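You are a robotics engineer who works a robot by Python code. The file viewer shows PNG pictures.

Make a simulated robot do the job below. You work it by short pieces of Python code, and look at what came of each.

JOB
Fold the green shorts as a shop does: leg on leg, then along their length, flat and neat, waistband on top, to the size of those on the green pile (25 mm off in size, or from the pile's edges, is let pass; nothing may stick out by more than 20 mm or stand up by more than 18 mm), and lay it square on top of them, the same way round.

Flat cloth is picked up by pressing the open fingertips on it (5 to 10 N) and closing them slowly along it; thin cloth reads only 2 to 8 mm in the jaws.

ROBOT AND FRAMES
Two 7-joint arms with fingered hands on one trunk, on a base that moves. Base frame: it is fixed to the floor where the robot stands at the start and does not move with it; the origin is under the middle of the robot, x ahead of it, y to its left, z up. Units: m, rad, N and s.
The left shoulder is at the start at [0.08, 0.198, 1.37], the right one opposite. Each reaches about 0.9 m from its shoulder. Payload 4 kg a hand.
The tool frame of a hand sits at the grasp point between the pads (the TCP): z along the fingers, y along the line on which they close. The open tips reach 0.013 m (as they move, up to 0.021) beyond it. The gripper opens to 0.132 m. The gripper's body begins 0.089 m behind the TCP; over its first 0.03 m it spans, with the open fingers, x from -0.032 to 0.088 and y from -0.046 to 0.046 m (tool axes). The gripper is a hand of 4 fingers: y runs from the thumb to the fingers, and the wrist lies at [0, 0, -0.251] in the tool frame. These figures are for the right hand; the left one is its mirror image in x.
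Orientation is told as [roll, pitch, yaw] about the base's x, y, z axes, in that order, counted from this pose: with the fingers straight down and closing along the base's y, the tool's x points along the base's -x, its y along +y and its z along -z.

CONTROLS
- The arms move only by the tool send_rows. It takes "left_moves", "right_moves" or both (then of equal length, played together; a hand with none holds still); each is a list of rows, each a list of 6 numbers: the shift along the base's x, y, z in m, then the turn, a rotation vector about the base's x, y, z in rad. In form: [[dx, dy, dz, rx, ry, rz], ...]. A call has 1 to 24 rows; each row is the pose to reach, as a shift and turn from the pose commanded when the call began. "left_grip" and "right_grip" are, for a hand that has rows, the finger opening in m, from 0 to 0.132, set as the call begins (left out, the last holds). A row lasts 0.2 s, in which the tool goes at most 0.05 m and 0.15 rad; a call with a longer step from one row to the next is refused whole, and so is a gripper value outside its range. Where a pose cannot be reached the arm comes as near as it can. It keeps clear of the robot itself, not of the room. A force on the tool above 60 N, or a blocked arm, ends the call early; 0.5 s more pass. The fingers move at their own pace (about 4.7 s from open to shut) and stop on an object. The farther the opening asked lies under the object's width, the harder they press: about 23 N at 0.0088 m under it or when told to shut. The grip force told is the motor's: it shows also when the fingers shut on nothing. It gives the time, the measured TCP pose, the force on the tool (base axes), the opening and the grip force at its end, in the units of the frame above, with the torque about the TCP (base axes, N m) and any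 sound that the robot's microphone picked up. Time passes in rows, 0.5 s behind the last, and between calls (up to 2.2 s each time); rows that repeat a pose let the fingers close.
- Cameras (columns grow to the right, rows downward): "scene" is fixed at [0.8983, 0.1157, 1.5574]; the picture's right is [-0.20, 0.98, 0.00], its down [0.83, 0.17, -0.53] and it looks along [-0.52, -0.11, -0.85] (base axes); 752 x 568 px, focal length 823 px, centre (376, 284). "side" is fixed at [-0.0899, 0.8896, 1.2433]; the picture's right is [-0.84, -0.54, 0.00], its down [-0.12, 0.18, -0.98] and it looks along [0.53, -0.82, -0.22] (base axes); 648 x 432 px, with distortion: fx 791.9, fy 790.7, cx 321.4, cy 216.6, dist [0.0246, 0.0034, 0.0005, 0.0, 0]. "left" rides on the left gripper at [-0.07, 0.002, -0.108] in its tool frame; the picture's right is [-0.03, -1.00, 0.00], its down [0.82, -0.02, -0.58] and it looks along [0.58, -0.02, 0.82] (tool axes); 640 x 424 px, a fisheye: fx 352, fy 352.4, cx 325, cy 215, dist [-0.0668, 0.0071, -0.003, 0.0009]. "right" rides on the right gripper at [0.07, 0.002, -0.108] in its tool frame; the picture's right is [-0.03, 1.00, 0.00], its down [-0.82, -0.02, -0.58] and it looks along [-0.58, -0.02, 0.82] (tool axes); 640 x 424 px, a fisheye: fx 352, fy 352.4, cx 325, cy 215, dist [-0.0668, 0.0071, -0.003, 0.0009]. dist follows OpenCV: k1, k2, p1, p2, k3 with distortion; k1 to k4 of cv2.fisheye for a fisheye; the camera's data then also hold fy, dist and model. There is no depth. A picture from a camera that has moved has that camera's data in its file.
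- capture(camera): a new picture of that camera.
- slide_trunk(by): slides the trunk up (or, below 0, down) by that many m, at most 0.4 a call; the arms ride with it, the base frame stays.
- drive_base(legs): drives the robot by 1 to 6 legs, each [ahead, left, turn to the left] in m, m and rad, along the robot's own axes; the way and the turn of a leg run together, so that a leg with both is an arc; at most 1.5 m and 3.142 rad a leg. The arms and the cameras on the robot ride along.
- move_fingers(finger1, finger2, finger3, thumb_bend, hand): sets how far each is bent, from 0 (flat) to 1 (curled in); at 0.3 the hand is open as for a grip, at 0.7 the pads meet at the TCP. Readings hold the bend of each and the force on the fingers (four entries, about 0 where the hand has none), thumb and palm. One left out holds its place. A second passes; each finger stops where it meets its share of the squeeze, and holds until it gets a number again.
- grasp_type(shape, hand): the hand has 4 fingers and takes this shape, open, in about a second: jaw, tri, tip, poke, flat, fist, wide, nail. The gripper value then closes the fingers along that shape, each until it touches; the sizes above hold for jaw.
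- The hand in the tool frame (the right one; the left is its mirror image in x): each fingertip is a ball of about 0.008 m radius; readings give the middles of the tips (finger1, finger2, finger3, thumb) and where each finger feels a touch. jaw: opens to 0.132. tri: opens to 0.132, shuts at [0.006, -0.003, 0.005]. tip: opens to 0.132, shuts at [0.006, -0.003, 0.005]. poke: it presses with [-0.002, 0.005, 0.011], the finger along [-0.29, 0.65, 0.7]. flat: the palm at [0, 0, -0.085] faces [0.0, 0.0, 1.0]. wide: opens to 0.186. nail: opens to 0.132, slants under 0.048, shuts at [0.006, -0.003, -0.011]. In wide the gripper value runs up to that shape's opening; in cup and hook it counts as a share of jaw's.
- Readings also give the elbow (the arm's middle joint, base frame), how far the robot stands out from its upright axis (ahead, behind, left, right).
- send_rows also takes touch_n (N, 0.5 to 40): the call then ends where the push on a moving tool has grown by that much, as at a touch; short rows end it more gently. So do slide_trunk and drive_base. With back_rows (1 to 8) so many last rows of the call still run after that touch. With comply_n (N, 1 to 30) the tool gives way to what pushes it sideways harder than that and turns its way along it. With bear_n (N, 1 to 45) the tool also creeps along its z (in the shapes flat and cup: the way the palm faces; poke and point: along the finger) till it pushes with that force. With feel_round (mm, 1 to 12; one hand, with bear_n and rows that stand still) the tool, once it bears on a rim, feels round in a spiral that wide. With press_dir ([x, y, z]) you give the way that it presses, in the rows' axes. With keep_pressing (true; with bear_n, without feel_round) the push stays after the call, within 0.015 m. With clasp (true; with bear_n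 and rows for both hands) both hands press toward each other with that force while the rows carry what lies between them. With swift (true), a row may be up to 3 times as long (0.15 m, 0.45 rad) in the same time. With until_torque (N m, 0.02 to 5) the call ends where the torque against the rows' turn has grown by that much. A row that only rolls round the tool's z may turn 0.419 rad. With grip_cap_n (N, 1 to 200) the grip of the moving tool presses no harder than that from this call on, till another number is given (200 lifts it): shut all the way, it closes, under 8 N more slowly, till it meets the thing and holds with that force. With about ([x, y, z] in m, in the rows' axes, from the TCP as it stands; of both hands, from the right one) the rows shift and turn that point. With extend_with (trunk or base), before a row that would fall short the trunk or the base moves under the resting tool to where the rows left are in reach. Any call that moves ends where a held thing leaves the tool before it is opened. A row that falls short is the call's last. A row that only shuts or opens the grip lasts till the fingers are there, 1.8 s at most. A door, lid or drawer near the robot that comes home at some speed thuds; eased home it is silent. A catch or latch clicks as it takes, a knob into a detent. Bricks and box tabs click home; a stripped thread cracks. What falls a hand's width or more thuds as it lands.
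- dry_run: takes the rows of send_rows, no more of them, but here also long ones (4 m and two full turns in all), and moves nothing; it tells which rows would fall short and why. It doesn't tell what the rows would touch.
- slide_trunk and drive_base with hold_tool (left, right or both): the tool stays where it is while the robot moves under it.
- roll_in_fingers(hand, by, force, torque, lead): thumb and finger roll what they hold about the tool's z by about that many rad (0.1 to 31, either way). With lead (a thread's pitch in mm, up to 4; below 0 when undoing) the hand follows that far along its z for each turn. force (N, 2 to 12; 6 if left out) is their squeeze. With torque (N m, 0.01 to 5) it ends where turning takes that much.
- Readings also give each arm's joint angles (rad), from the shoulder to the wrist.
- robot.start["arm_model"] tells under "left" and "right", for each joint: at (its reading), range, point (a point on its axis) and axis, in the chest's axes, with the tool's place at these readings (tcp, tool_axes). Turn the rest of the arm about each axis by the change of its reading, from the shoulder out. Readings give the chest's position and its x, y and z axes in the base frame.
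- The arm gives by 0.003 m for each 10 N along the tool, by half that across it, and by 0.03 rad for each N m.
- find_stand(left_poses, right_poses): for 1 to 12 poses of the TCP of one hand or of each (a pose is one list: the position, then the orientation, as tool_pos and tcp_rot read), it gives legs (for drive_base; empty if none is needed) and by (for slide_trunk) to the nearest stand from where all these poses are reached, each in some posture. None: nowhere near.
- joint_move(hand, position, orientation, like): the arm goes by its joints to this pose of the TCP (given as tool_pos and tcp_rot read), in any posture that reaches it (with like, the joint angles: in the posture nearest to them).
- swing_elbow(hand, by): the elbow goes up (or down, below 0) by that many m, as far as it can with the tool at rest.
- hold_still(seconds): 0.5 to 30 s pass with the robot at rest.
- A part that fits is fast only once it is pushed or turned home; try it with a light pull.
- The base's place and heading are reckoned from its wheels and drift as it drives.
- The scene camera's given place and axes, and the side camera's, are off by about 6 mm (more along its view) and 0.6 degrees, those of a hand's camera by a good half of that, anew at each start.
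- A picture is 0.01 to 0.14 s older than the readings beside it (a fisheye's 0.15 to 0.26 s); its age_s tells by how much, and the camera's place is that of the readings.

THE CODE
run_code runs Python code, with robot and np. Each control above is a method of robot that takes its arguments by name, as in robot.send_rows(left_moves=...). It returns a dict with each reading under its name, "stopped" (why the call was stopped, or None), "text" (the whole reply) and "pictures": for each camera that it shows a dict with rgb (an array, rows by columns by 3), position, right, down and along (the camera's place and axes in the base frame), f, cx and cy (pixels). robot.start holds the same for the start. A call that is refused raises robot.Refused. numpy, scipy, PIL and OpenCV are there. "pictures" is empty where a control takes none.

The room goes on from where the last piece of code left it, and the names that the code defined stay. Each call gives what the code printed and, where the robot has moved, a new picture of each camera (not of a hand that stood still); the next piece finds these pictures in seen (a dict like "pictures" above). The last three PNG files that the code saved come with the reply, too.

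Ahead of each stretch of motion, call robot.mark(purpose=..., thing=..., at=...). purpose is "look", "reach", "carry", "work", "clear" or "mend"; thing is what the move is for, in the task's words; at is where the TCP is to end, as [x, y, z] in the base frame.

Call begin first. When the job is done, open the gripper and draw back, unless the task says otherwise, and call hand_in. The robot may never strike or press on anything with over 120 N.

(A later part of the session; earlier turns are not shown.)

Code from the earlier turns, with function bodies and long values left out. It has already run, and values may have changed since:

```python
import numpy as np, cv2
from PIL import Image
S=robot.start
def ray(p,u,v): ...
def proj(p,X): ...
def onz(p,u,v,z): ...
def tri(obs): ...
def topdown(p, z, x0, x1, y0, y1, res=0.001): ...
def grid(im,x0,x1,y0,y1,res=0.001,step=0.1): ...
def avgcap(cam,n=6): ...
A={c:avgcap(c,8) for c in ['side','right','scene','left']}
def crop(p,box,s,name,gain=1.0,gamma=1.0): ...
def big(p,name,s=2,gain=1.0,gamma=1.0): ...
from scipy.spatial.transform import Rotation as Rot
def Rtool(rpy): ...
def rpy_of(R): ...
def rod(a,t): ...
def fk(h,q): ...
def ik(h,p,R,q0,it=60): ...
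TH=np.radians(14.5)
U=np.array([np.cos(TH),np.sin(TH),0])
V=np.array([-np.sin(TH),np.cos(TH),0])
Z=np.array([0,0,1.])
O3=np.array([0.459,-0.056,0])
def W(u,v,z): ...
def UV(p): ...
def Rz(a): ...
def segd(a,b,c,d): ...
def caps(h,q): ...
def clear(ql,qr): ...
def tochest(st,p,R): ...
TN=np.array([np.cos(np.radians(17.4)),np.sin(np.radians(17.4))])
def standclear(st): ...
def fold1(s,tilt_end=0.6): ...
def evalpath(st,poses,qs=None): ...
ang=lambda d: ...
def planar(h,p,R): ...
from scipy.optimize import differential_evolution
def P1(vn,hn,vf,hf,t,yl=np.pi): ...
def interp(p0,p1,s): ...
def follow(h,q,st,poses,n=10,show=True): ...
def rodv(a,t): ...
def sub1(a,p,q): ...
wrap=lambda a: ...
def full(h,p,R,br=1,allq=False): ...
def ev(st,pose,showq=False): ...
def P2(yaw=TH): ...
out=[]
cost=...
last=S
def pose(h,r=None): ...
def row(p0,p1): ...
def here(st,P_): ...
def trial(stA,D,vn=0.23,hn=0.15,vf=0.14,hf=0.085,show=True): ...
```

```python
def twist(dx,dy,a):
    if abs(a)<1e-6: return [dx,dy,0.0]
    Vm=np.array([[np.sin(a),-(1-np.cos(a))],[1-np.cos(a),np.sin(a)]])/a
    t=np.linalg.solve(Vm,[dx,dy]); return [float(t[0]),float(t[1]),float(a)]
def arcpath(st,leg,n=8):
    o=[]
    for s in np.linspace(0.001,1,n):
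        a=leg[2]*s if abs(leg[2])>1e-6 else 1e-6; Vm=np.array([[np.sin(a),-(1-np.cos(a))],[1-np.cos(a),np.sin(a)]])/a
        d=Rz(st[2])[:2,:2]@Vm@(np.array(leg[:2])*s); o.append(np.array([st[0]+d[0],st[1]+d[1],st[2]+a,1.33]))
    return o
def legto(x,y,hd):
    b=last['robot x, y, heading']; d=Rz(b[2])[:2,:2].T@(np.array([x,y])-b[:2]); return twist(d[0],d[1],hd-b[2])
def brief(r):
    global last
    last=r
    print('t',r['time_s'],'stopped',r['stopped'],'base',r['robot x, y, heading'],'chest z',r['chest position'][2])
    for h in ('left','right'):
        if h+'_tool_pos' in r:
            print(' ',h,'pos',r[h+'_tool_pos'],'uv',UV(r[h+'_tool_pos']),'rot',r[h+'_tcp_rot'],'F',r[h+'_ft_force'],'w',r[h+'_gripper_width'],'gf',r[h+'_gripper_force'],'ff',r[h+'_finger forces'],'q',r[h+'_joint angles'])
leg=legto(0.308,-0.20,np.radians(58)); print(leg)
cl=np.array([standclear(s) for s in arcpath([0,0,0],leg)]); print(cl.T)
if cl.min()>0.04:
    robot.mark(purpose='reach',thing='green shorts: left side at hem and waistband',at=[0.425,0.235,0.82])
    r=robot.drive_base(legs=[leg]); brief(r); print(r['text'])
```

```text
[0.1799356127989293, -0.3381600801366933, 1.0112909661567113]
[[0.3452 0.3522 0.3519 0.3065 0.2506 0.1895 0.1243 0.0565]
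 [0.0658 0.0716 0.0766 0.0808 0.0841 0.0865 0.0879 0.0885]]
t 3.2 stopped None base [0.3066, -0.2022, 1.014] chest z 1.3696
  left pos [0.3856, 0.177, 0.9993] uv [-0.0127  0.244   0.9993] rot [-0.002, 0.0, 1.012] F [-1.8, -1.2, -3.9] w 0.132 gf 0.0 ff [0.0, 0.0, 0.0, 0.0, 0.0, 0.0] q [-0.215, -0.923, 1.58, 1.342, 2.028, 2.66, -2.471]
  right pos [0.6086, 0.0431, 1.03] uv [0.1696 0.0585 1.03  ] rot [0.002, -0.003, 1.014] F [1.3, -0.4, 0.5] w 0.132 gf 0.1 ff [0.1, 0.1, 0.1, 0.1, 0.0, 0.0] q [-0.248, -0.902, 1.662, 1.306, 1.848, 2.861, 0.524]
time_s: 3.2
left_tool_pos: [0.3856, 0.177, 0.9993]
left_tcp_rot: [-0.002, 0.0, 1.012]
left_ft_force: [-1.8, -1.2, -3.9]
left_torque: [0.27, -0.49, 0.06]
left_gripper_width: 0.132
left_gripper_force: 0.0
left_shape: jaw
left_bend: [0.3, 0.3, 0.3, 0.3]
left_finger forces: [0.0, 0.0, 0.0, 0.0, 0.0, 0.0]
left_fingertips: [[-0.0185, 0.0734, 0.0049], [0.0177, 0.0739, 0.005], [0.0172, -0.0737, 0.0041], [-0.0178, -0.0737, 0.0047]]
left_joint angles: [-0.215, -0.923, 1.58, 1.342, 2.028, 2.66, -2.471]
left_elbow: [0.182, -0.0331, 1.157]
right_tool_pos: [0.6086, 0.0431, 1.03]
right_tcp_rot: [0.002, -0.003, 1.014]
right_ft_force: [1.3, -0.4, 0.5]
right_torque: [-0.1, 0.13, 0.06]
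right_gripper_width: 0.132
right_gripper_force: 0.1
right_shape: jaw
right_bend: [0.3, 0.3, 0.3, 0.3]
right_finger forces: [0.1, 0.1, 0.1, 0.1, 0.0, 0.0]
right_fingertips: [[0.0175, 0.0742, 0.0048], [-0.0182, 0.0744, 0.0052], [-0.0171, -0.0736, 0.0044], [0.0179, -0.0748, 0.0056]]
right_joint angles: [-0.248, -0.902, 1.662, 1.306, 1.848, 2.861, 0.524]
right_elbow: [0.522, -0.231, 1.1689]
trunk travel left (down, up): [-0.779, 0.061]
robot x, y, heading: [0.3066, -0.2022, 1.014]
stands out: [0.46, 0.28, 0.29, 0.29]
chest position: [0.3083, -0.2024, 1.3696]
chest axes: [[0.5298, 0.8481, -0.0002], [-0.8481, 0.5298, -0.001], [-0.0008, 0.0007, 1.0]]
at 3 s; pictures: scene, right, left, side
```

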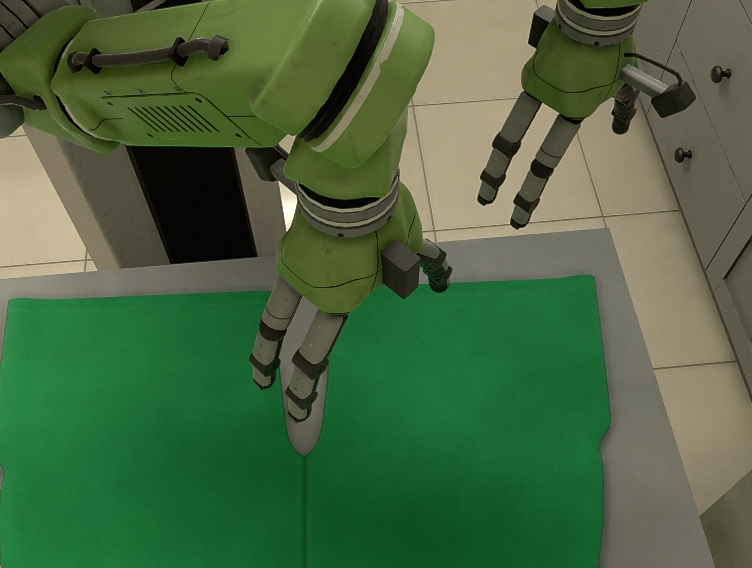

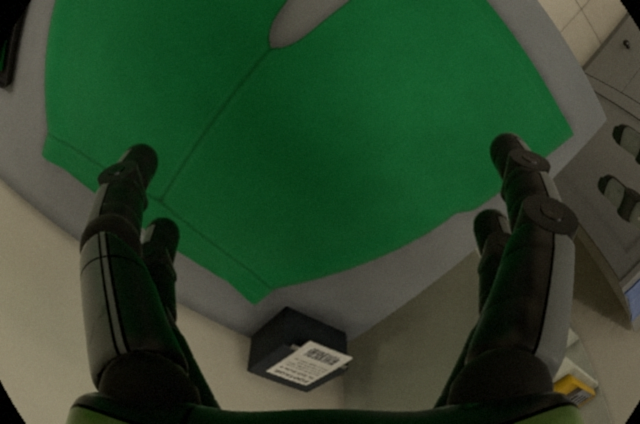

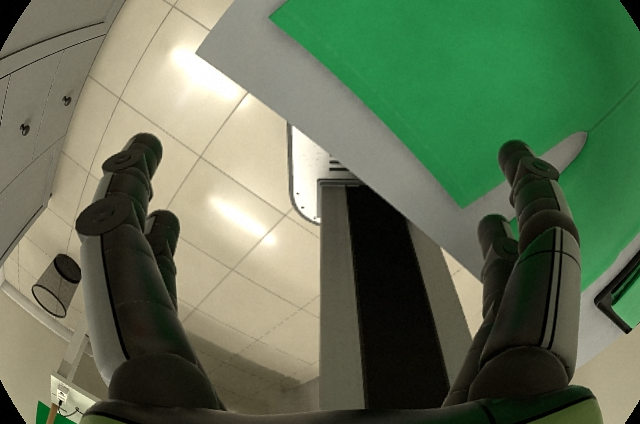

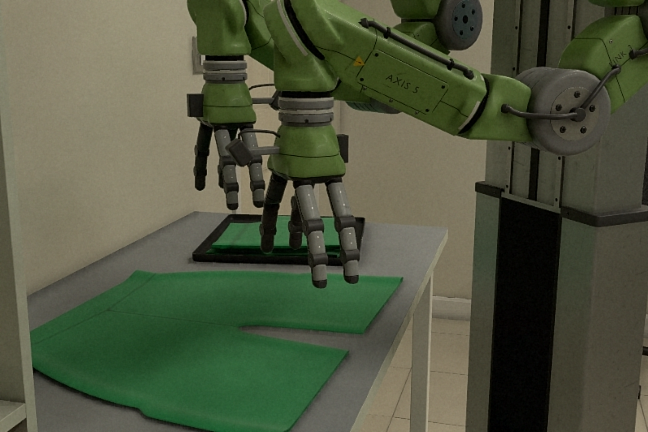

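```python
A2={c:avgcap(c,5) for c in ['right','left']}
def tduv(p,z,u0,u1,v0,v1,res=0.001,gain=1.0,gamma=0.8,step=0.05,marks=(),frame=None):
    O_,U_,V_=frame or (O3,U,V)
    us=np.arange(u1,u0,-res); vs=np.arange(v1,v0,-res)
    X,Y=np.meshgrid(us,vs,indexing='ij')
    pts=O_+X.ravel()[:,None]*U_+Y.ravel()[:,None]*V_+z*Z
    uv=proj(p,pts).astype(np.float32)
    im=cv2.remap(p['rgb'],uv[:,0].reshape(X.shape),uv[:,1].reshape(X.shape),cv2.INTER_CUBIC)
    im=(np.clip(im/255*gain,0,1)**gamma*255).astype(np.uint8); g=im.copy()
    for x in np.arange(np.ceil(u0/step)*step,u1,step):
        r=int(round((u1-x)/res)); cv2.line(g,(0,r),(g.shape[1],r),(255,255,0),1)
    for y in np.arange(np.ceil(v0/step)*step,v1,step):
        c=int(round((v1-y)/res)); cv2.line(g,(c,0),(c,g.shape[0]),(255,255,0),1)
    im=cv2.addWeighted(im,0.75,g,0.25,0)
    for x in np.arange(np.ceil(u0/step)*step,u1,step):
        cv2.putText(im,f'{x:.2f}',(2,int(round((u1-x)/res))-2),0,0.4,(255,0,0),1)
    for y in np.arange(np.ceil(v0/step)*step,v1,step):
        cv2.putText(im,f'{y:.2f}',(int(round((v1-y)/res))+2,12),0,0.4,(255,0,0),1)
    for a,b in marks: cv2.circle(im,(int(round((v1-b)/res)),int(round((u1-a)/res))),3,(255,0,255),-1)
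    return im
Image.fromarray(tduv(A2['right'],0.807,-0.1,0.65,-0.45,0.5,0.0008,1.4)).save('c1.png')
Image.fromarray(tduv(A2['left'],0.807,-0.1,0.65,-0.45,0.5,0.0008,1.0)).save('c2.png')
crop(A2['right'],(200,250,400,410),5,'c3.png',1.8,0.7)
for n,uv in dict(b1=(287,306),b2=(346,334),b3=(250,339)).items(): print(n,UV(onz(A2['right'],*uv,0.8)))
print('wR',UV(tri([(A['right'],333,387.5),(A2['right'],42,154),(A['side'],136,271)])[0]))
print('Lout',UV(tri([(A2['right'],573,134),(A2['left'],269,18),(A['left'],200.5,67)])[0]))
print('crotch',UV(tri([(A2['right'],270,47),(A2['left'],587,132),(A['right'],410,274)])[0]))
print('tabL',UV(tri([(A2['right'],606,118),(A2['left'],195,53),(A['left'],196.5,139)])[0]))
```

```text
b1 [0.4595 0.2436 0.8   ]
b2 [0.4528 0.3618 0.8   ]
b3 [0.5795 0.254  0.8   ]
wR [ 0.4774 -0.1894  0.8155]
Lout [-0.0032  0.3156  0.807 ]
crotch [0.189  0.0003 0.7982]
tabL [-0.0732  0.3491  0.796 ]
at 3 s; pictures: c1.png, c2.png, c3.png
```

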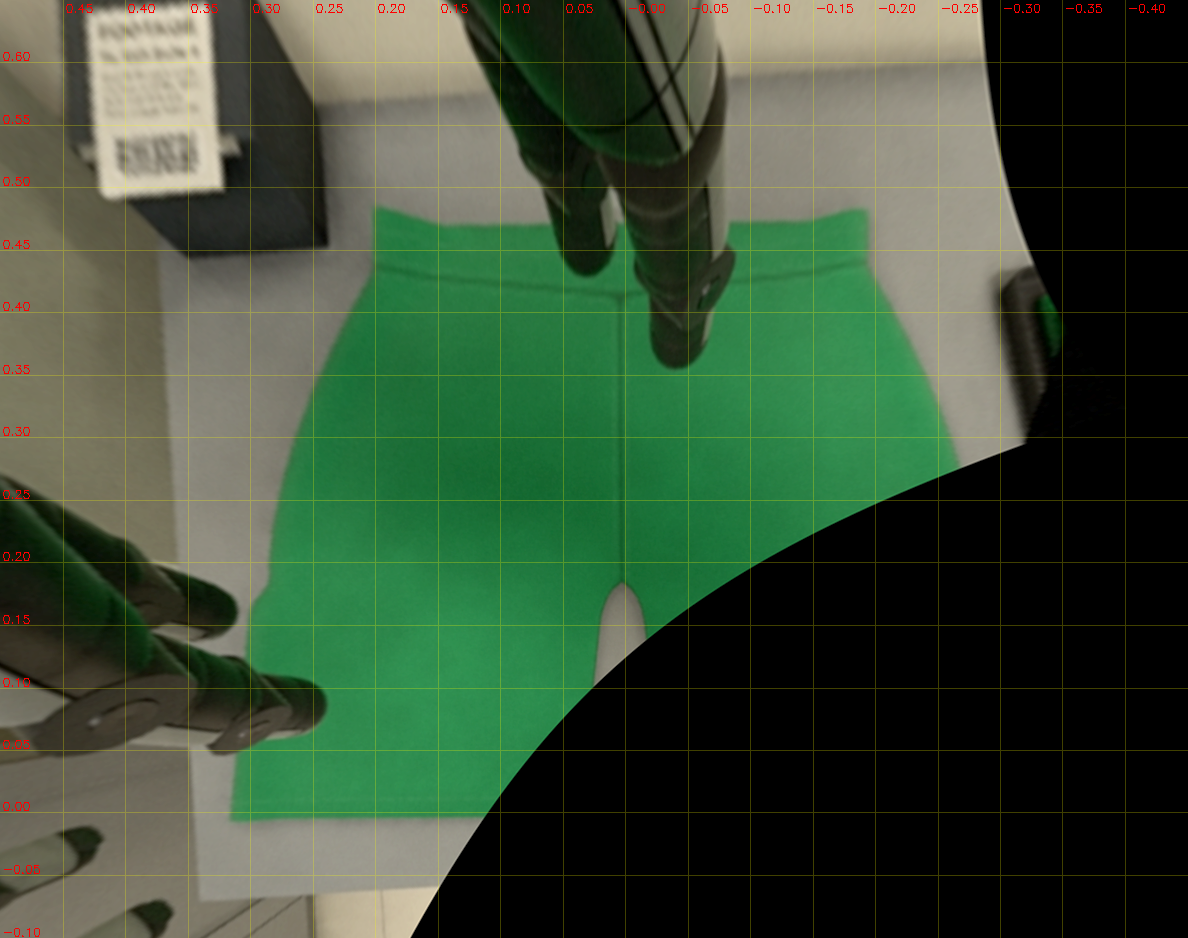

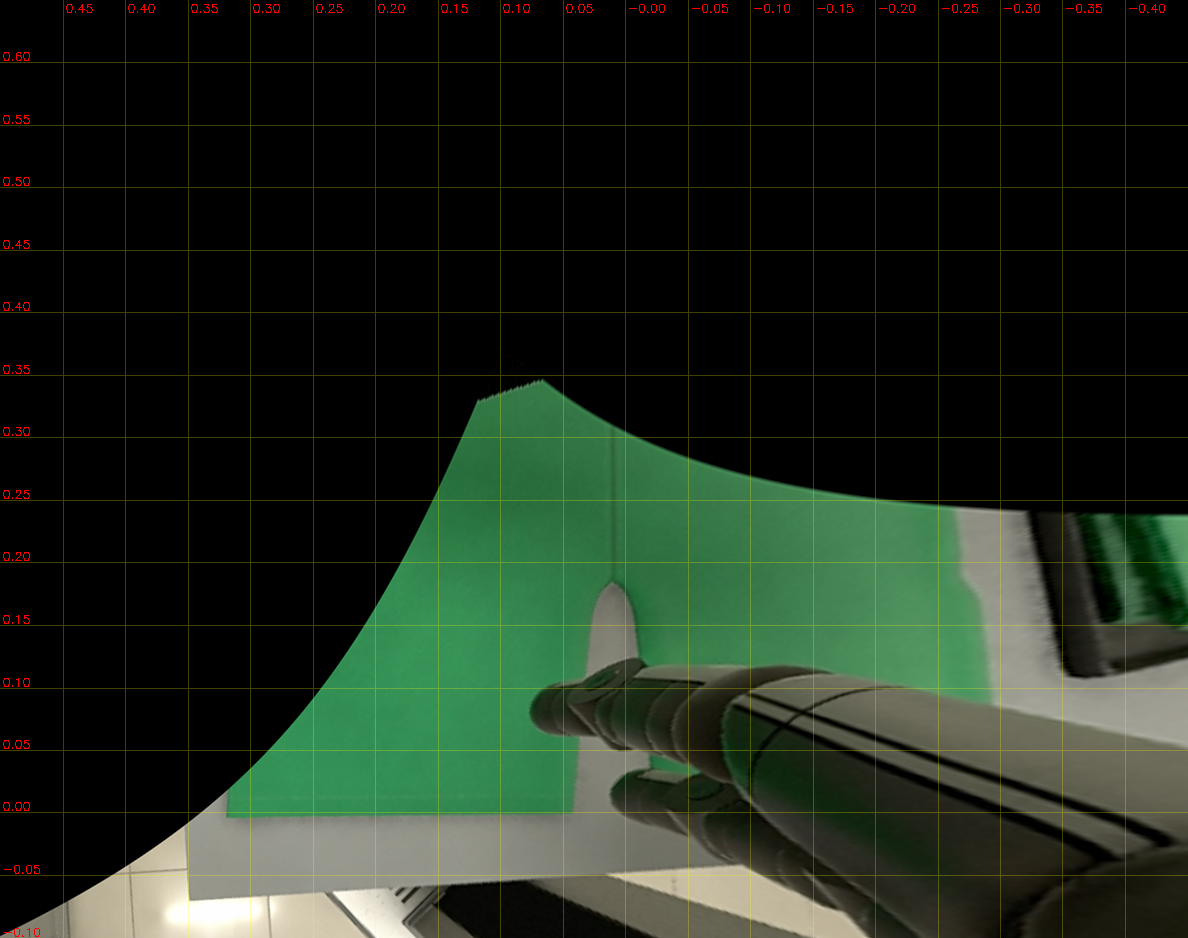

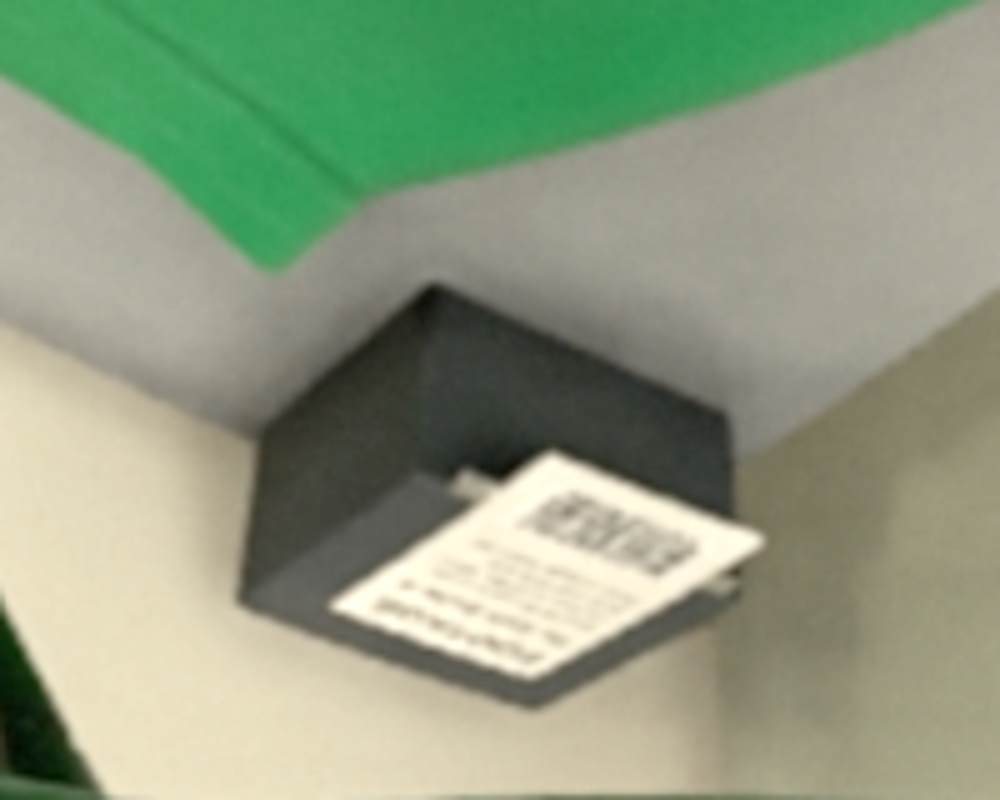

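```python
def ease(s): return s*s*(3-2*s)
def rows_from(h,poses,r=None):
    p0=pose(h,r); return [row(p0,p) for p in poses]
def chk(rows):
    a=np.array([[0]*6]+rows); dp=np.linalg.norm(np.diff(a[:,:3],axis=0),axis=1).max()
    Rs=Rot.from_rotvec(a[:,3:]); dr=(Rs[1:]*Rs[:-1].inv()).magnitude().max(); return round(dp,4),round(dr,4)
def trap(n,k=3):
    w=np.ones(n)
    for i in range(k): w[i]=min(w[i],(i+1)/(k+1)); w[-1-i]=min(w[-1-i],(i+1)/(k+1))
    return np.cumsum(w)/w.sum()
GL=(W(0.032,0.288,0.86),Rtool([0,0,TH+np.pi])); GR=(W(0.445,0.169,0.86),Rtool([0,0,TH]))
for dz in (0,-0.0):
    lm=[row(pose('left'),GL),row(pose('left'),(GL[0]-0.05*Z,GL[1]))]; rm=[row(pose('right'),GR),row(pose('right'),(GR[0]-0.05*Z,GR[1]))]
    print(robot.dry_run(left_moves=lm,right_moves=rm)['text'])
for z in (1.37,1.33):
    print(z,ev([0.3066,-0.2022,1.014,z],[(GL[0]-0.045*Z,GL[1]),(GR[0]-0.045*Z,GR[1])],True))
```

```text
every row is in reach
left fingertips at the last pose, as now bent (base frame): [[0.42, 0.154, 0.805], [0.455, 0.163, 0.805], [0.417, 0.306, 0.805], [0.383, 0.297, 0.805]]
right fingertips at the last pose, as now bent (base frame): [[0.812, 0.285, 0.805], [0.847, 0.294, 0.805], [0.884, 0.151, 0.805], [0.849, 0.142, 0.805]]
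every row is in reach
left fingertips at the last pose, as now bent (base frame): [[0.42, 0.154, 0.805], [0.455, 0.163, 0.805], [0.417, 0.306, 0.805], [0.383, 0.297, 0.805]]
right fingertips at the last pose, as now bent (base frame): [[0.812, 0.285, 0.805], [0.847, 0.294, 0.805], [0.884, 0.151, 0.805], [0.849, 0.142, 0.805]]
[-0.18 -0.5   1.13  0.91  2.54  1.88  0.39] [0.07 0.91 0.11 0.18 2.74 1.42 1.86]
1.37 (np.float64(0.3206273182017263), np.float64(0.02205851297780309), np.float64(0.25322501487212207), np.float64(0.22875397661493202))
[-0.18 -0.54  1.21  0.98  2.46  2.03  0.31] [0.07 0.7  0.48 0.16 2.67 1.6  1.79]
1.33 (np.float64(0.39839336899157196), np.float64(0.10023601977854069), np.float64(0.24323389071243712), np.float64(0.19672112538700837))
at 3 s; pictures: scene, side
```

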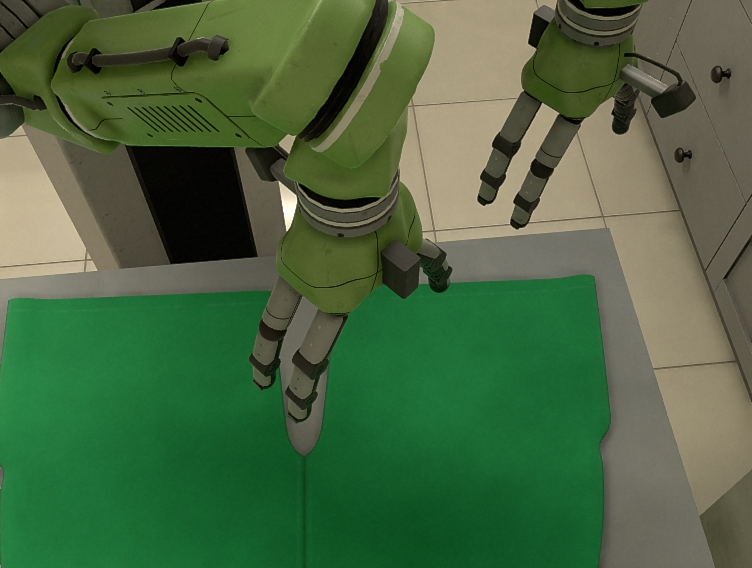

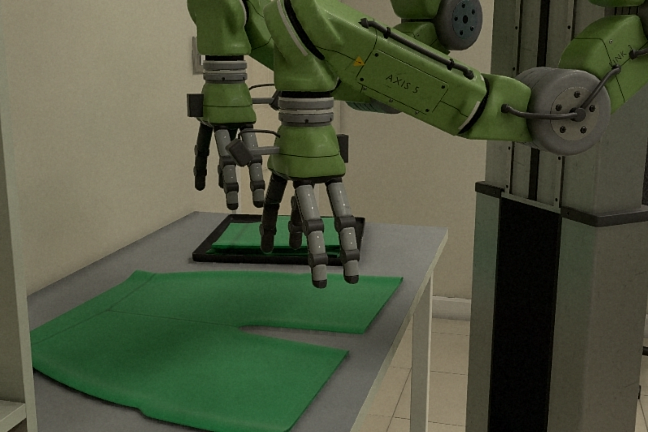

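```python
robot.mark(purpose='reach',thing='green shorts: left side at hem and waistband',at=[float(x) for x in GL[0]])
r=robot.slide_trunk(by=-0.045); brief(r)
def path(p0,p1,n,zlate=1.0,k=3):
    o=[]
    for s in trap(n,k):
        p,R=interp(p0,p1,s); p=p.copy(); p[2]=p0[0][2]+(p1[0][2]-p0[0][2])*s**zlate; o.append((p,R))
    return o
lm=rows_from('left',path(pose('left'),GL,19,1.3,2)); rm=rows_from('right',path(pose('right'),GR,19,2.0,2))
print(chk(lm),chk(rm))
r=robot.send_rows(left_moves=lm,right_moves=rm,left_grip=0.05,right_grip=0.05); brief(r)
print(r['left_fingertips'],r['right_fingertips'],r['left_bend'])
```

```text
t 4.3 stopped None base [0.3069, -0.2023, 1.014] chest z 1.3252
  left pos [0.3874, 0.1768, 0.9544] uv [-0.011   0.2433  0.9544] rot [0.0, 0.002, 1.012] F [-3.2, -0.1, -4.0] w 0.132 gf 0.1 ff [0.0, 0.0, 0.0, 0.0, 0.0, 0.0] q [-0.216, -0.922, 1.576, 1.342, 2.026, 2.662, -2.47]
  right pos [0.6102, 0.043, 0.9844] uv [0.1712 0.058  0.9844] rot [0.003, -0.002, 1.014] F [0.2, 0.7, 0.1] w 0.132 gf 0.1 ff [0.1, 0.1, 0.1, 0.1, 0.0, 0.1] q [-0.248, -0.899, 1.655, 1.309, 1.847, 2.864, 0.52]
(np.float64(0.0079), np.float64(0.1402)) (np.float64(0.0219), np.float64(0.0448))
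t 9.2 stopped None base [0.3068, -0.2023, 1.014] chest z 1.3215
  left pos [0.4172, 0.2299, 0.86] uv [0.0311 0.2873 0.86  ] rot [-0.002, -0.003, -2.892] F [0.1, 1.2, -3.0] w 0.0492 gf 0.1 ff [0.0, 0.0, 0.1, 0.0, 0.0, 0.0] q [-0.173, -0.354, 0.833, 1.477, 2.11, 2.555, -0.047]
  right pos [0.8466, 0.2185, 0.8606] uv [0.444  0.1687 0.8606] rot [-0.004, 0.0, 0.255] F [-0.6, -0.2, -3.0] w 0.0488 gf 0.1 ff [0.1, 0.0, 0.0, 0.0, 0.0, 0.0] q [0.059, 0.578, 0.445, 0.63, 2.461, 2.03, 1.59]
[[-0.0187, 0.033, 0.0045], [0.0182, 0.0336, 0.0051], [0.0178, -0.0324, 0.0053], [-0.0178, -0.0326, 0.0047]] [[0.0178, 0.0331, 0.0047], [-0.0177, 0.0328, 0.0049], [-0.0183, -0.0329, 0.006], [0.0176, -0.0335, 0.0042]] [0.55, 0.55, 0.55, 0.55]
at 9 s; pictures: scene, right, left, side
```

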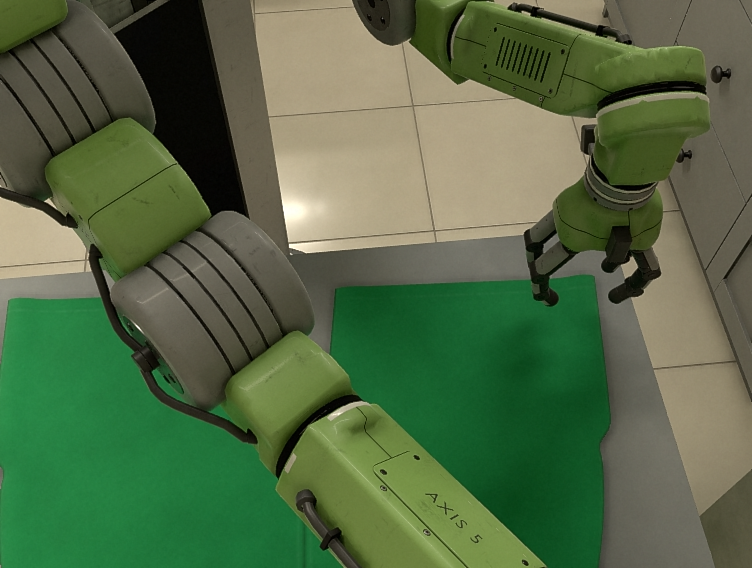

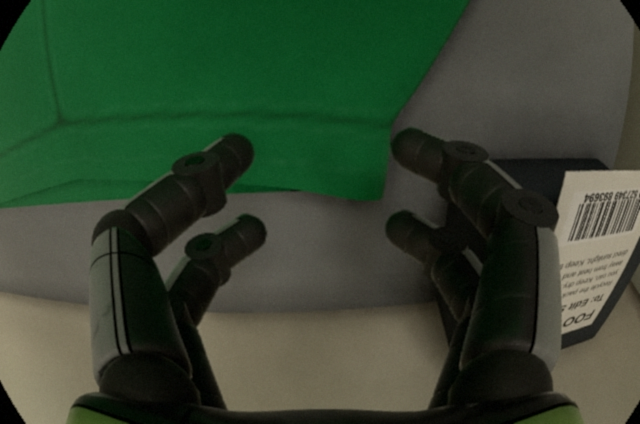

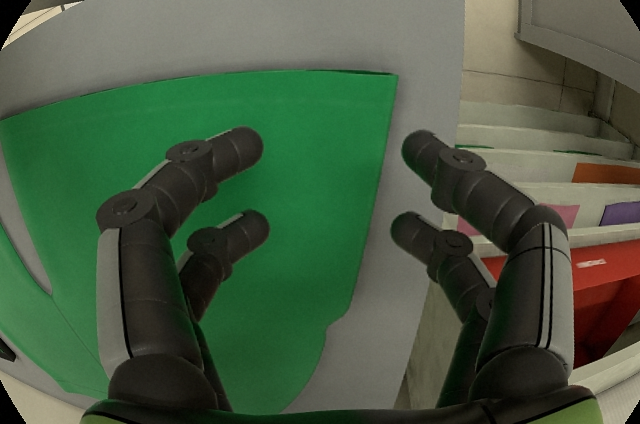

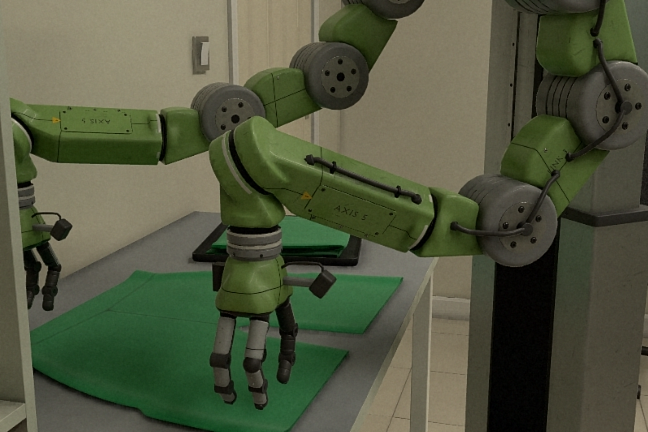

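```python
A3p={c:avgcap(c,5) for c in ['right','left']}
def intool(h,p,u,v,x):
    o,d=ray(p,u,v); P_,R=pose(h); o=R.T@(o-P_); d=R.T@d; return o+d*(x-o[0])/d[0]
for uv,x in [((560,235),0.018),((530,207),0.028),((466,153),0.026),((408,147),0.018),((236,152),0.018),((404,231),-0.018),((248,231),-0.018),((90,240),0.018),((488,155),0.018)]:
    print(uv,intool('right',A3p['right'],*uv,x))
Image.fromarray(np.hstack([tduv(A3p['right'],0.805,0.33,0.6,0.05,0.35,0.0005,1.5,marks=[(0.444+a,0.1687+b) for a in(-.018,.018) for b in (-.033,.033)]),tduv(A3p['left'],0.805,-0.07,0.2,0.1,0.4,0.0005,1.0,marks=[(0.0311+a,0.2873+b) for a in(-.018,.018) for b in (-.033,.033)])[:540]])).save('c1.png')
big(A3p['right'],'c2.png',2,1.8,0.7); big(A3p['left'],'c3.png',2,1.1,0.8)
print('Lout',tri([(A2['right'],573,134),(A2['left'],269,18),(A3p['left'],398,74)]))
X,e=tri([(A2['right'],255,304),(A3p['right'],383,198)]); print('wL',UV(X),e)
X,e=tri([(A2['right'],272,289),(A3p['right'],391,126)]); print('wLseam',UV(X),e)
X,e=tri([(A2['right'],163,201),(A3p['right'],61,122),(A['right'],423,354.5)]); print('wmid',UV(X),e)
X,e=tri([(A2['right'],310.5,340),(A3p['right'],565,171)]); print('label',UV(X),e)
X,e=tri([(A2['right'],346,368),(A3p['right'],598,159)]); print('box',UV(X),e)
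```

```text
(560, 235) [ 0.018   0.0649 -0.0477]
(530, 207) [ 0.028   0.0495 -0.0484]
(466, 153) [ 0.026   0.044  -0.0155]
(408, 147) [0.018  0.0302 0.0055]
(236, 152) [ 0.018  -0.0321  0.0047]
(404, 231) [-0.018   0.0316  0.0025]
(248, 231) [-0.018  -0.0327  0.0046]
(90, 240) [ 0.018  -0.0674 -0.0458]
(488, 155) [0.018  0.0609 0.0006]
Lout (array([0.3738, 0.2515, 0.8047]), [0.0019, 0.0019, 0.002])
wL [0.4745 0.1979 0.8141] [0.0006, 0.0006]
wLseam [0.4363 0.2005 0.8075] [0.0007, 0.0007]
wmid [0.4149 0.0042 0.8048] [0.0044, 0.0013, 0.0036]
label [0.4262 0.2637 0.8693] [0.0005, 0.0005]
box [0.4166 0.3005 0.8839] [0.0237, 0.0237]
at 9 s; pictures: c1.png, c2.png, c3.png
```

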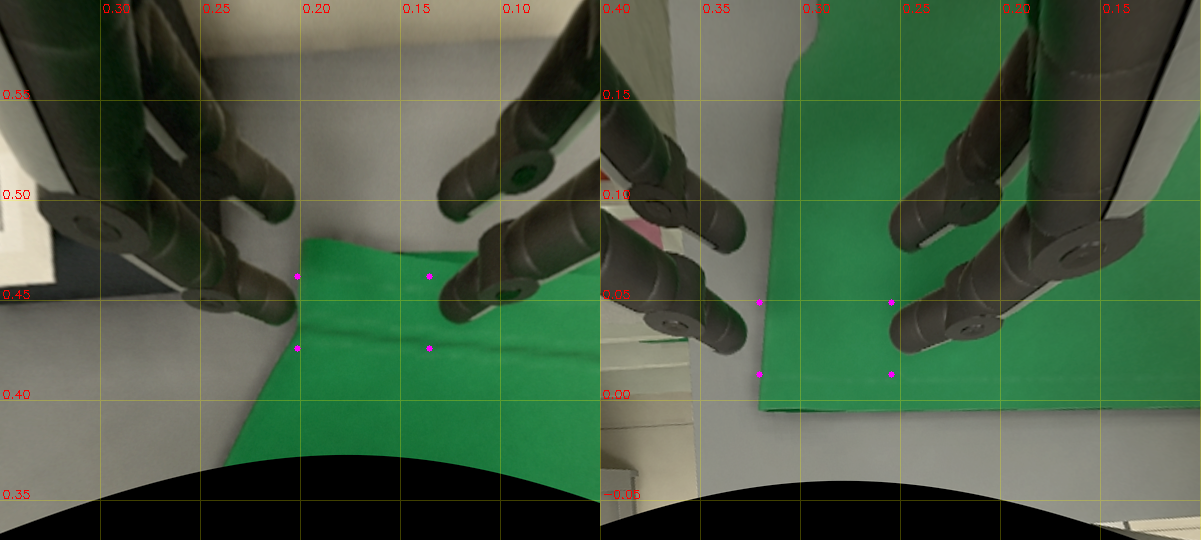

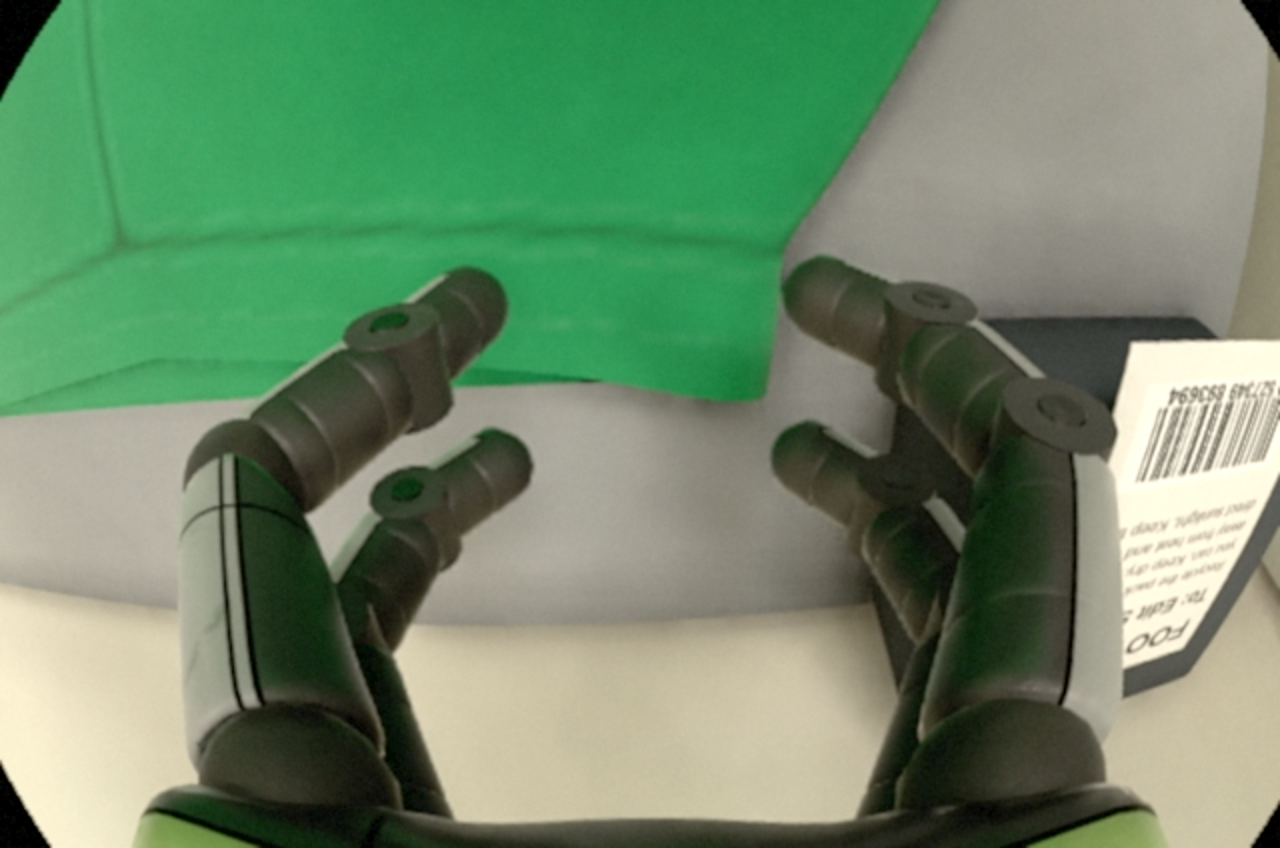

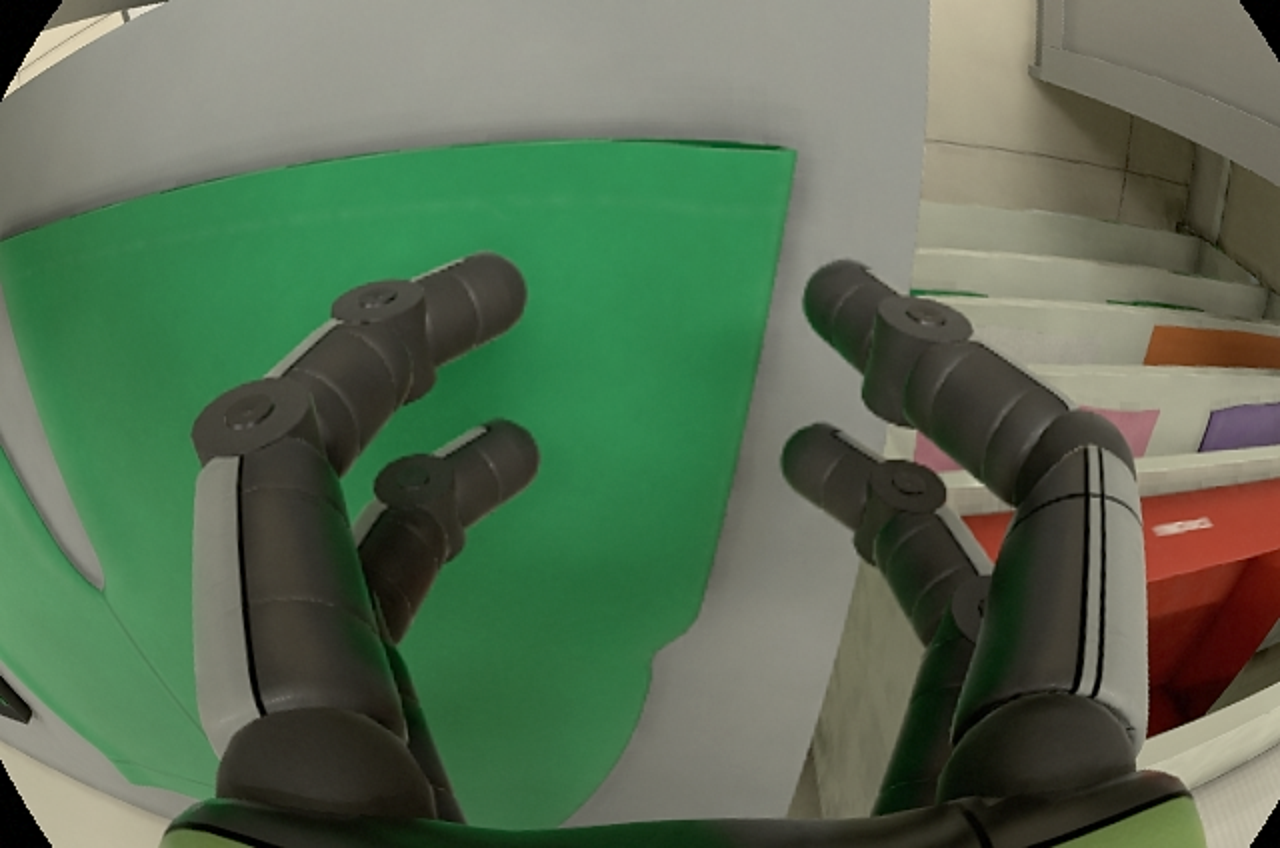

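```python
GL=(W(0.032,0.2845,0.822),Rtool([0,0,TH+np.pi])); GR=(W(0.444,0.167,0.822),Rtool([0,0,TH]))
robot.mark(purpose='reach',thing='green shorts: left side at hem and waistband',at=[float(x) for x in GL[0]-0.008*Z])
lm=rows_from('left',path(pose('left'),GL,4,1,1)); rm=rows_from('right',path(pose('right'),GR,4,1,1))
r=robot.send_rows(left_moves=lm,right_moves=rm,left_grip=0.042,right_grip=0.042); brief(r)
z6=[[0.]*6]
r=robot.send_rows(left_moves=z6*6,right_moves=z6*6,bear_n=6); brief(r); print(r['text'])
```

```text
t 10.5 stopped None base [0.3068, -0.2023, 1.014] chest z 1.3215
  left pos [0.4181, 0.2276, 0.8223] uv [0.0314 0.2848 0.8223] rot [0.002, 0.004, -2.883] F [0.3, 0.3, -3.2] w 0.0418 gf 0.0 ff [0.0, 0.1, 0.0, 0.1, 0.0, 0.0] q [-0.176, -0.307, 0.674, 1.506, 2.244, 2.384, 0.094]
  right pos [0.8473, 0.2167, 0.8217] uv [0.4442 0.1668 0.8217] rot [0.004, 0.002, 0.255] F [0.3, -1.1, 0.4] w 0.0412 gf 0.0 ff [0.0, 0.0, 0.0, 0.0, 0.0, 0.0] q [0.066, 0.62, 0.326, 0.609, 2.543, 1.881, 1.662]
t 12.2 stopped None base [0.3068, -0.2023, 1.014] chest z 1.3216
  left pos [0.4186, 0.2277, 0.8154] uv [0.0319 0.2848 0.8154] rot [0.005, 0.007, -2.883] F [-4.0, -0.4, 7.1] w 0.0428 gf 0.0 ff [0.1, 0.0, 0.0, 0.0, 0.0, 0.0] q [-0.173, -0.29, 0.646, 1.499, 2.274, 2.351, 0.115]
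  right pos [0.8473, 0.2168, 0.8171] uv [0.4442 0.1669 0.8171] rot [0.005, -0.002, 0.255] F [-0.7, -1.3, 6.3] w 0.042 gf 0.0 ff [0.1, 0.0, 0.0, 0.0, 0.0, 0.1] q [0.065, 0.639, 0.298, 0.595, 2.559, 1.85, 1.677]
time_s: 12.2
left_tool_pos: [0.4186, 0.2277, 0.8154]
left_tcp_rot: [0.005, 0.007, -2.883]
left_ft_force: [-4.0, -0.4, 7.1]
left_mean force: [-2.84, -0.47, 4.2]
left_torque: [-0.51, -0.57, 0.01]
left_gripper_width: 0.0428
left_gripper_force: 0.0
left_shape: jaw
left_bend: [0.58, 0.57, 0.57, 0.57]
left_finger forces: [0.1, 0.0, 0.0, 0.0, 0.0, 0.0]
left_fingertips: [[-0.0178, 0.0295, 0.0055], [0.018, 0.0289, 0.0062], [0.0181, -0.0296, 0.005], [-0.0183, -0.0295, 0.0051]]
left_joint angles: [-0.173, -0.29, 0.646, 1.499, 2.274, 2.351, 0.115]
left_elbow: [0.214, 0.002, 1.016]
right_tool_pos: [0.8473, 0.2168, 0.8171]
right_tcp_rot: [0.005, -0.002, 0.255]
right_ft_force: [-0.7, -1.3, 6.3]
right_mean force: [-0.09, -0.94, 3.4]
right_torque: [0.1, 0.04, -0.06]
right_gripper_width: 0.042
right_gripper_force: 0.0
right_shape: jaw
right_bend: [0.58, 0.58, 0.57, 0.57]
right_finger forces: [0.1, 0.0, 0.0, 0.0, 0.0, 0.1]
right_fingertips: [[0.0177, 0.0288, 0.005], [-0.0177, 0.0291, 0.005], [-0.0175, -0.0287, 0.0047], [0.018, -0.0297, 0.0046]]
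right_joint angles: [0.065, 0.639, 0.298, 0.595, 2.559, 1.85, 1.677]
right_elbow: [0.669, -0.032, 1.116]
left joints allow a turn about the tool's z of: [3.316, -2.967]
right joints allow a turn about the tool's z of: [1.222, -4.712]
trunk travel left (down, up): [-0.734, 0.106]
robot x, y, heading: [0.3068, -0.2023, 1.014]
stands out: [0.71, 0.28, 0.28, 0.3]
chest position: [0.3101, -0.2027, 1.3216]
chest axes: [[0.5297, 0.8482, -0.0006], [-0.8482, 0.5297, 0.0001], [0.0004, 0.0005, 1.0]]
at 12 s; pictures: scene, right, left, side
```

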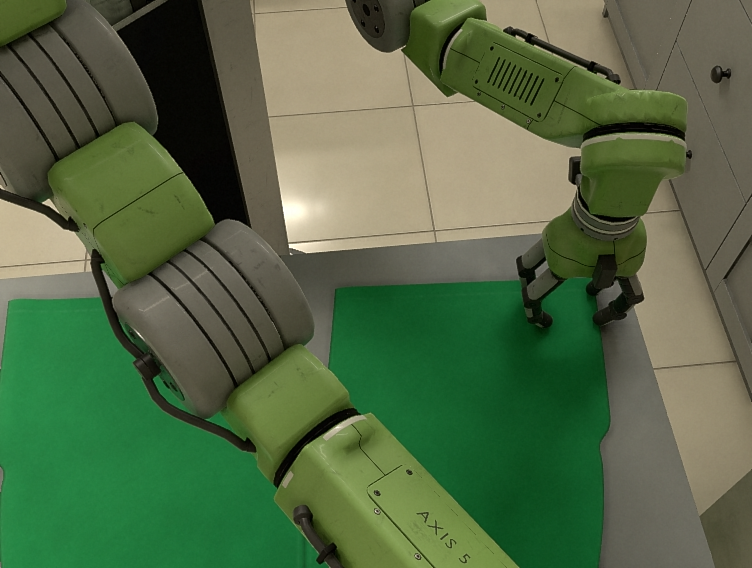

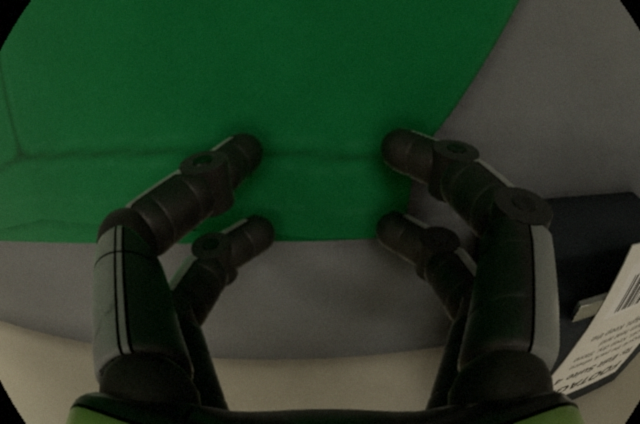

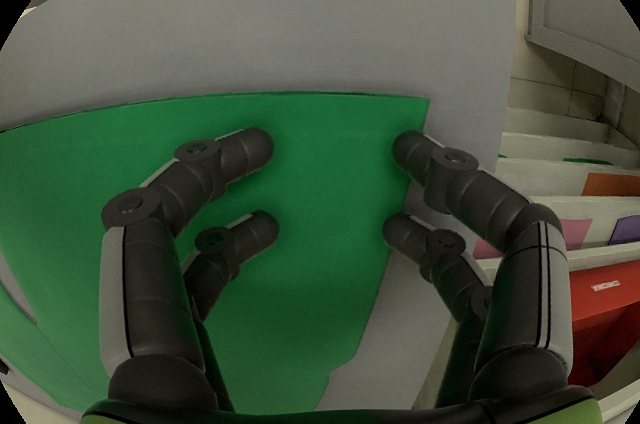

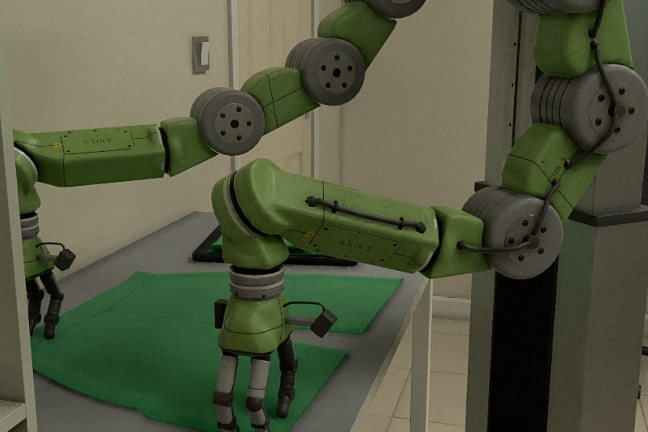

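```python
robot.mark(purpose='work',thing='green shorts: pinch the left side to fold leg on leg',at=[float(x) for x in last['left_tool_pos']])
r=robot.send_rows(left_moves=z6*9,right_moves=z6*9,bear_n=6,left_grip=0.0,right_grip=0.0); brief(r); print(r['left_fingertips'],r['right_fingertips'])
```

```text
t 16.8 stopped None base [0.3068, -0.2023, 1.014] chest z 1.3216
  left pos [0.4195, 0.2271, 0.8154] uv [0.0326 0.284  0.8154] rot [0.007, 0.007, -2.883] F [0.1, -4.4, 6.3] w 0.0006 gf 22.1 ff [0.0, 0.0, 0.0, 0.0, 0.0, 0.1] q [-0.173, -0.286, 0.646, 1.496, 2.276, 2.353, 0.115]
  right pos [0.8466, 0.2167, 0.8167] uv [0.4435 0.167  0.8167] rot [0.009, 0.0, 0.253] F [-1.9, 0.4, 6.3] w 0.0028 gf 22.7 ff [0.0, 0.0, 0.1, 0.0, 0.1, 0.0] q [0.065, 0.641, 0.295, 0.593, 2.562, 1.848, 1.679]
[[-0.0187, 0.0171, 0.0056], [0.0181, 0.0206, 0.0041], [0.0181, 0.0033, 0.0029], [-0.018, 0.0004, 0.0039]] [[0.0177, 0.0093, 0.0032], [-0.0184, -0.001, 0.0032], [-0.018, -0.0174, 0.0042], [0.0177, -0.0043, 0.0049]]
at 17 s; pictures: scene, right, left, side
```

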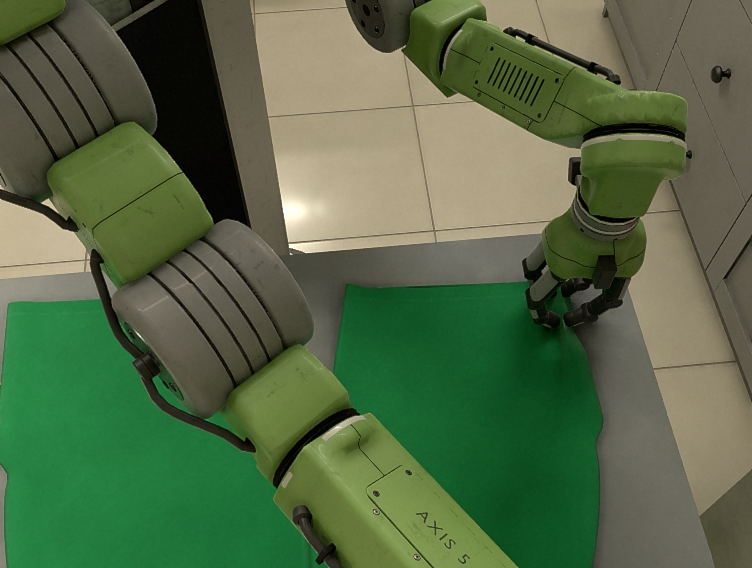

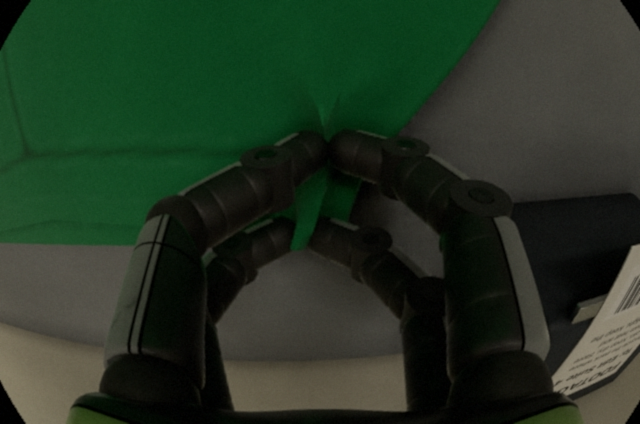

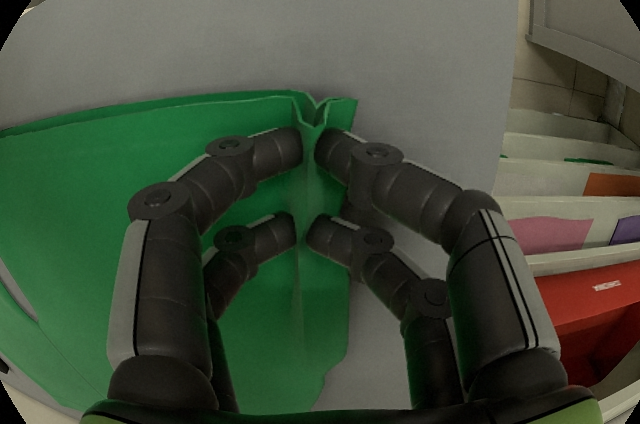

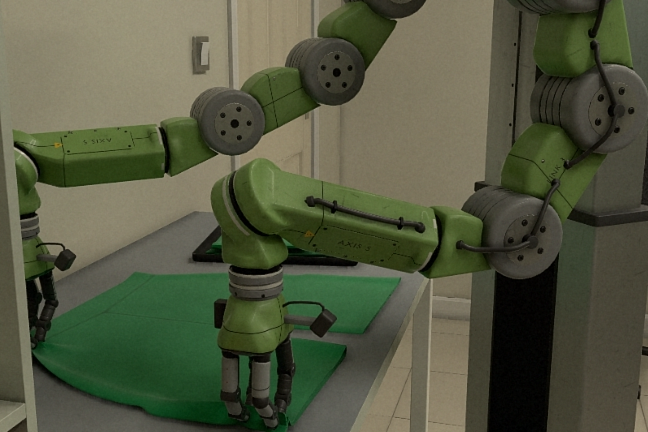

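```python
A4={c:avgcap(c,4) for c in ['right','left']}
crop(A4['left'],(220,60,420,280),5,'c1.png',1.5,0.7); crop(A4['right'],(220,70,420,290),5,'c2.png',2.5,0.7)
print('seam',UV(onz(A4['right'],23,158,0.805)),UV(onz(A4['right'],9,60,0.805)), 'crotch',UV(onz(A4['left'],37,320,0.803)))
for nm,uv in [('Lin',(346,284)),('Rout',(8,302))]: print(nm,UV(onz(seen['scene'],*uv,0.806)))
print(UV(onz(A['scene'],336,288,0.806)),UV(onz(A['scene'],8.5,299,0.806)))
```

```text
seam [0.4171 0.0066 0.805 ] [0.3623 0.015  0.805 ] crotch [0.1812 0.015  0.803 ]
Lin [-0.0067  0.0461  0.806 ]
Rout [-0.001 -0.314  0.806]
[-0.0022  0.0353  0.806 ] [-0.0047 -0.3141  0.806 ]
at 17 s; pictures: c1.png, c2.png
```

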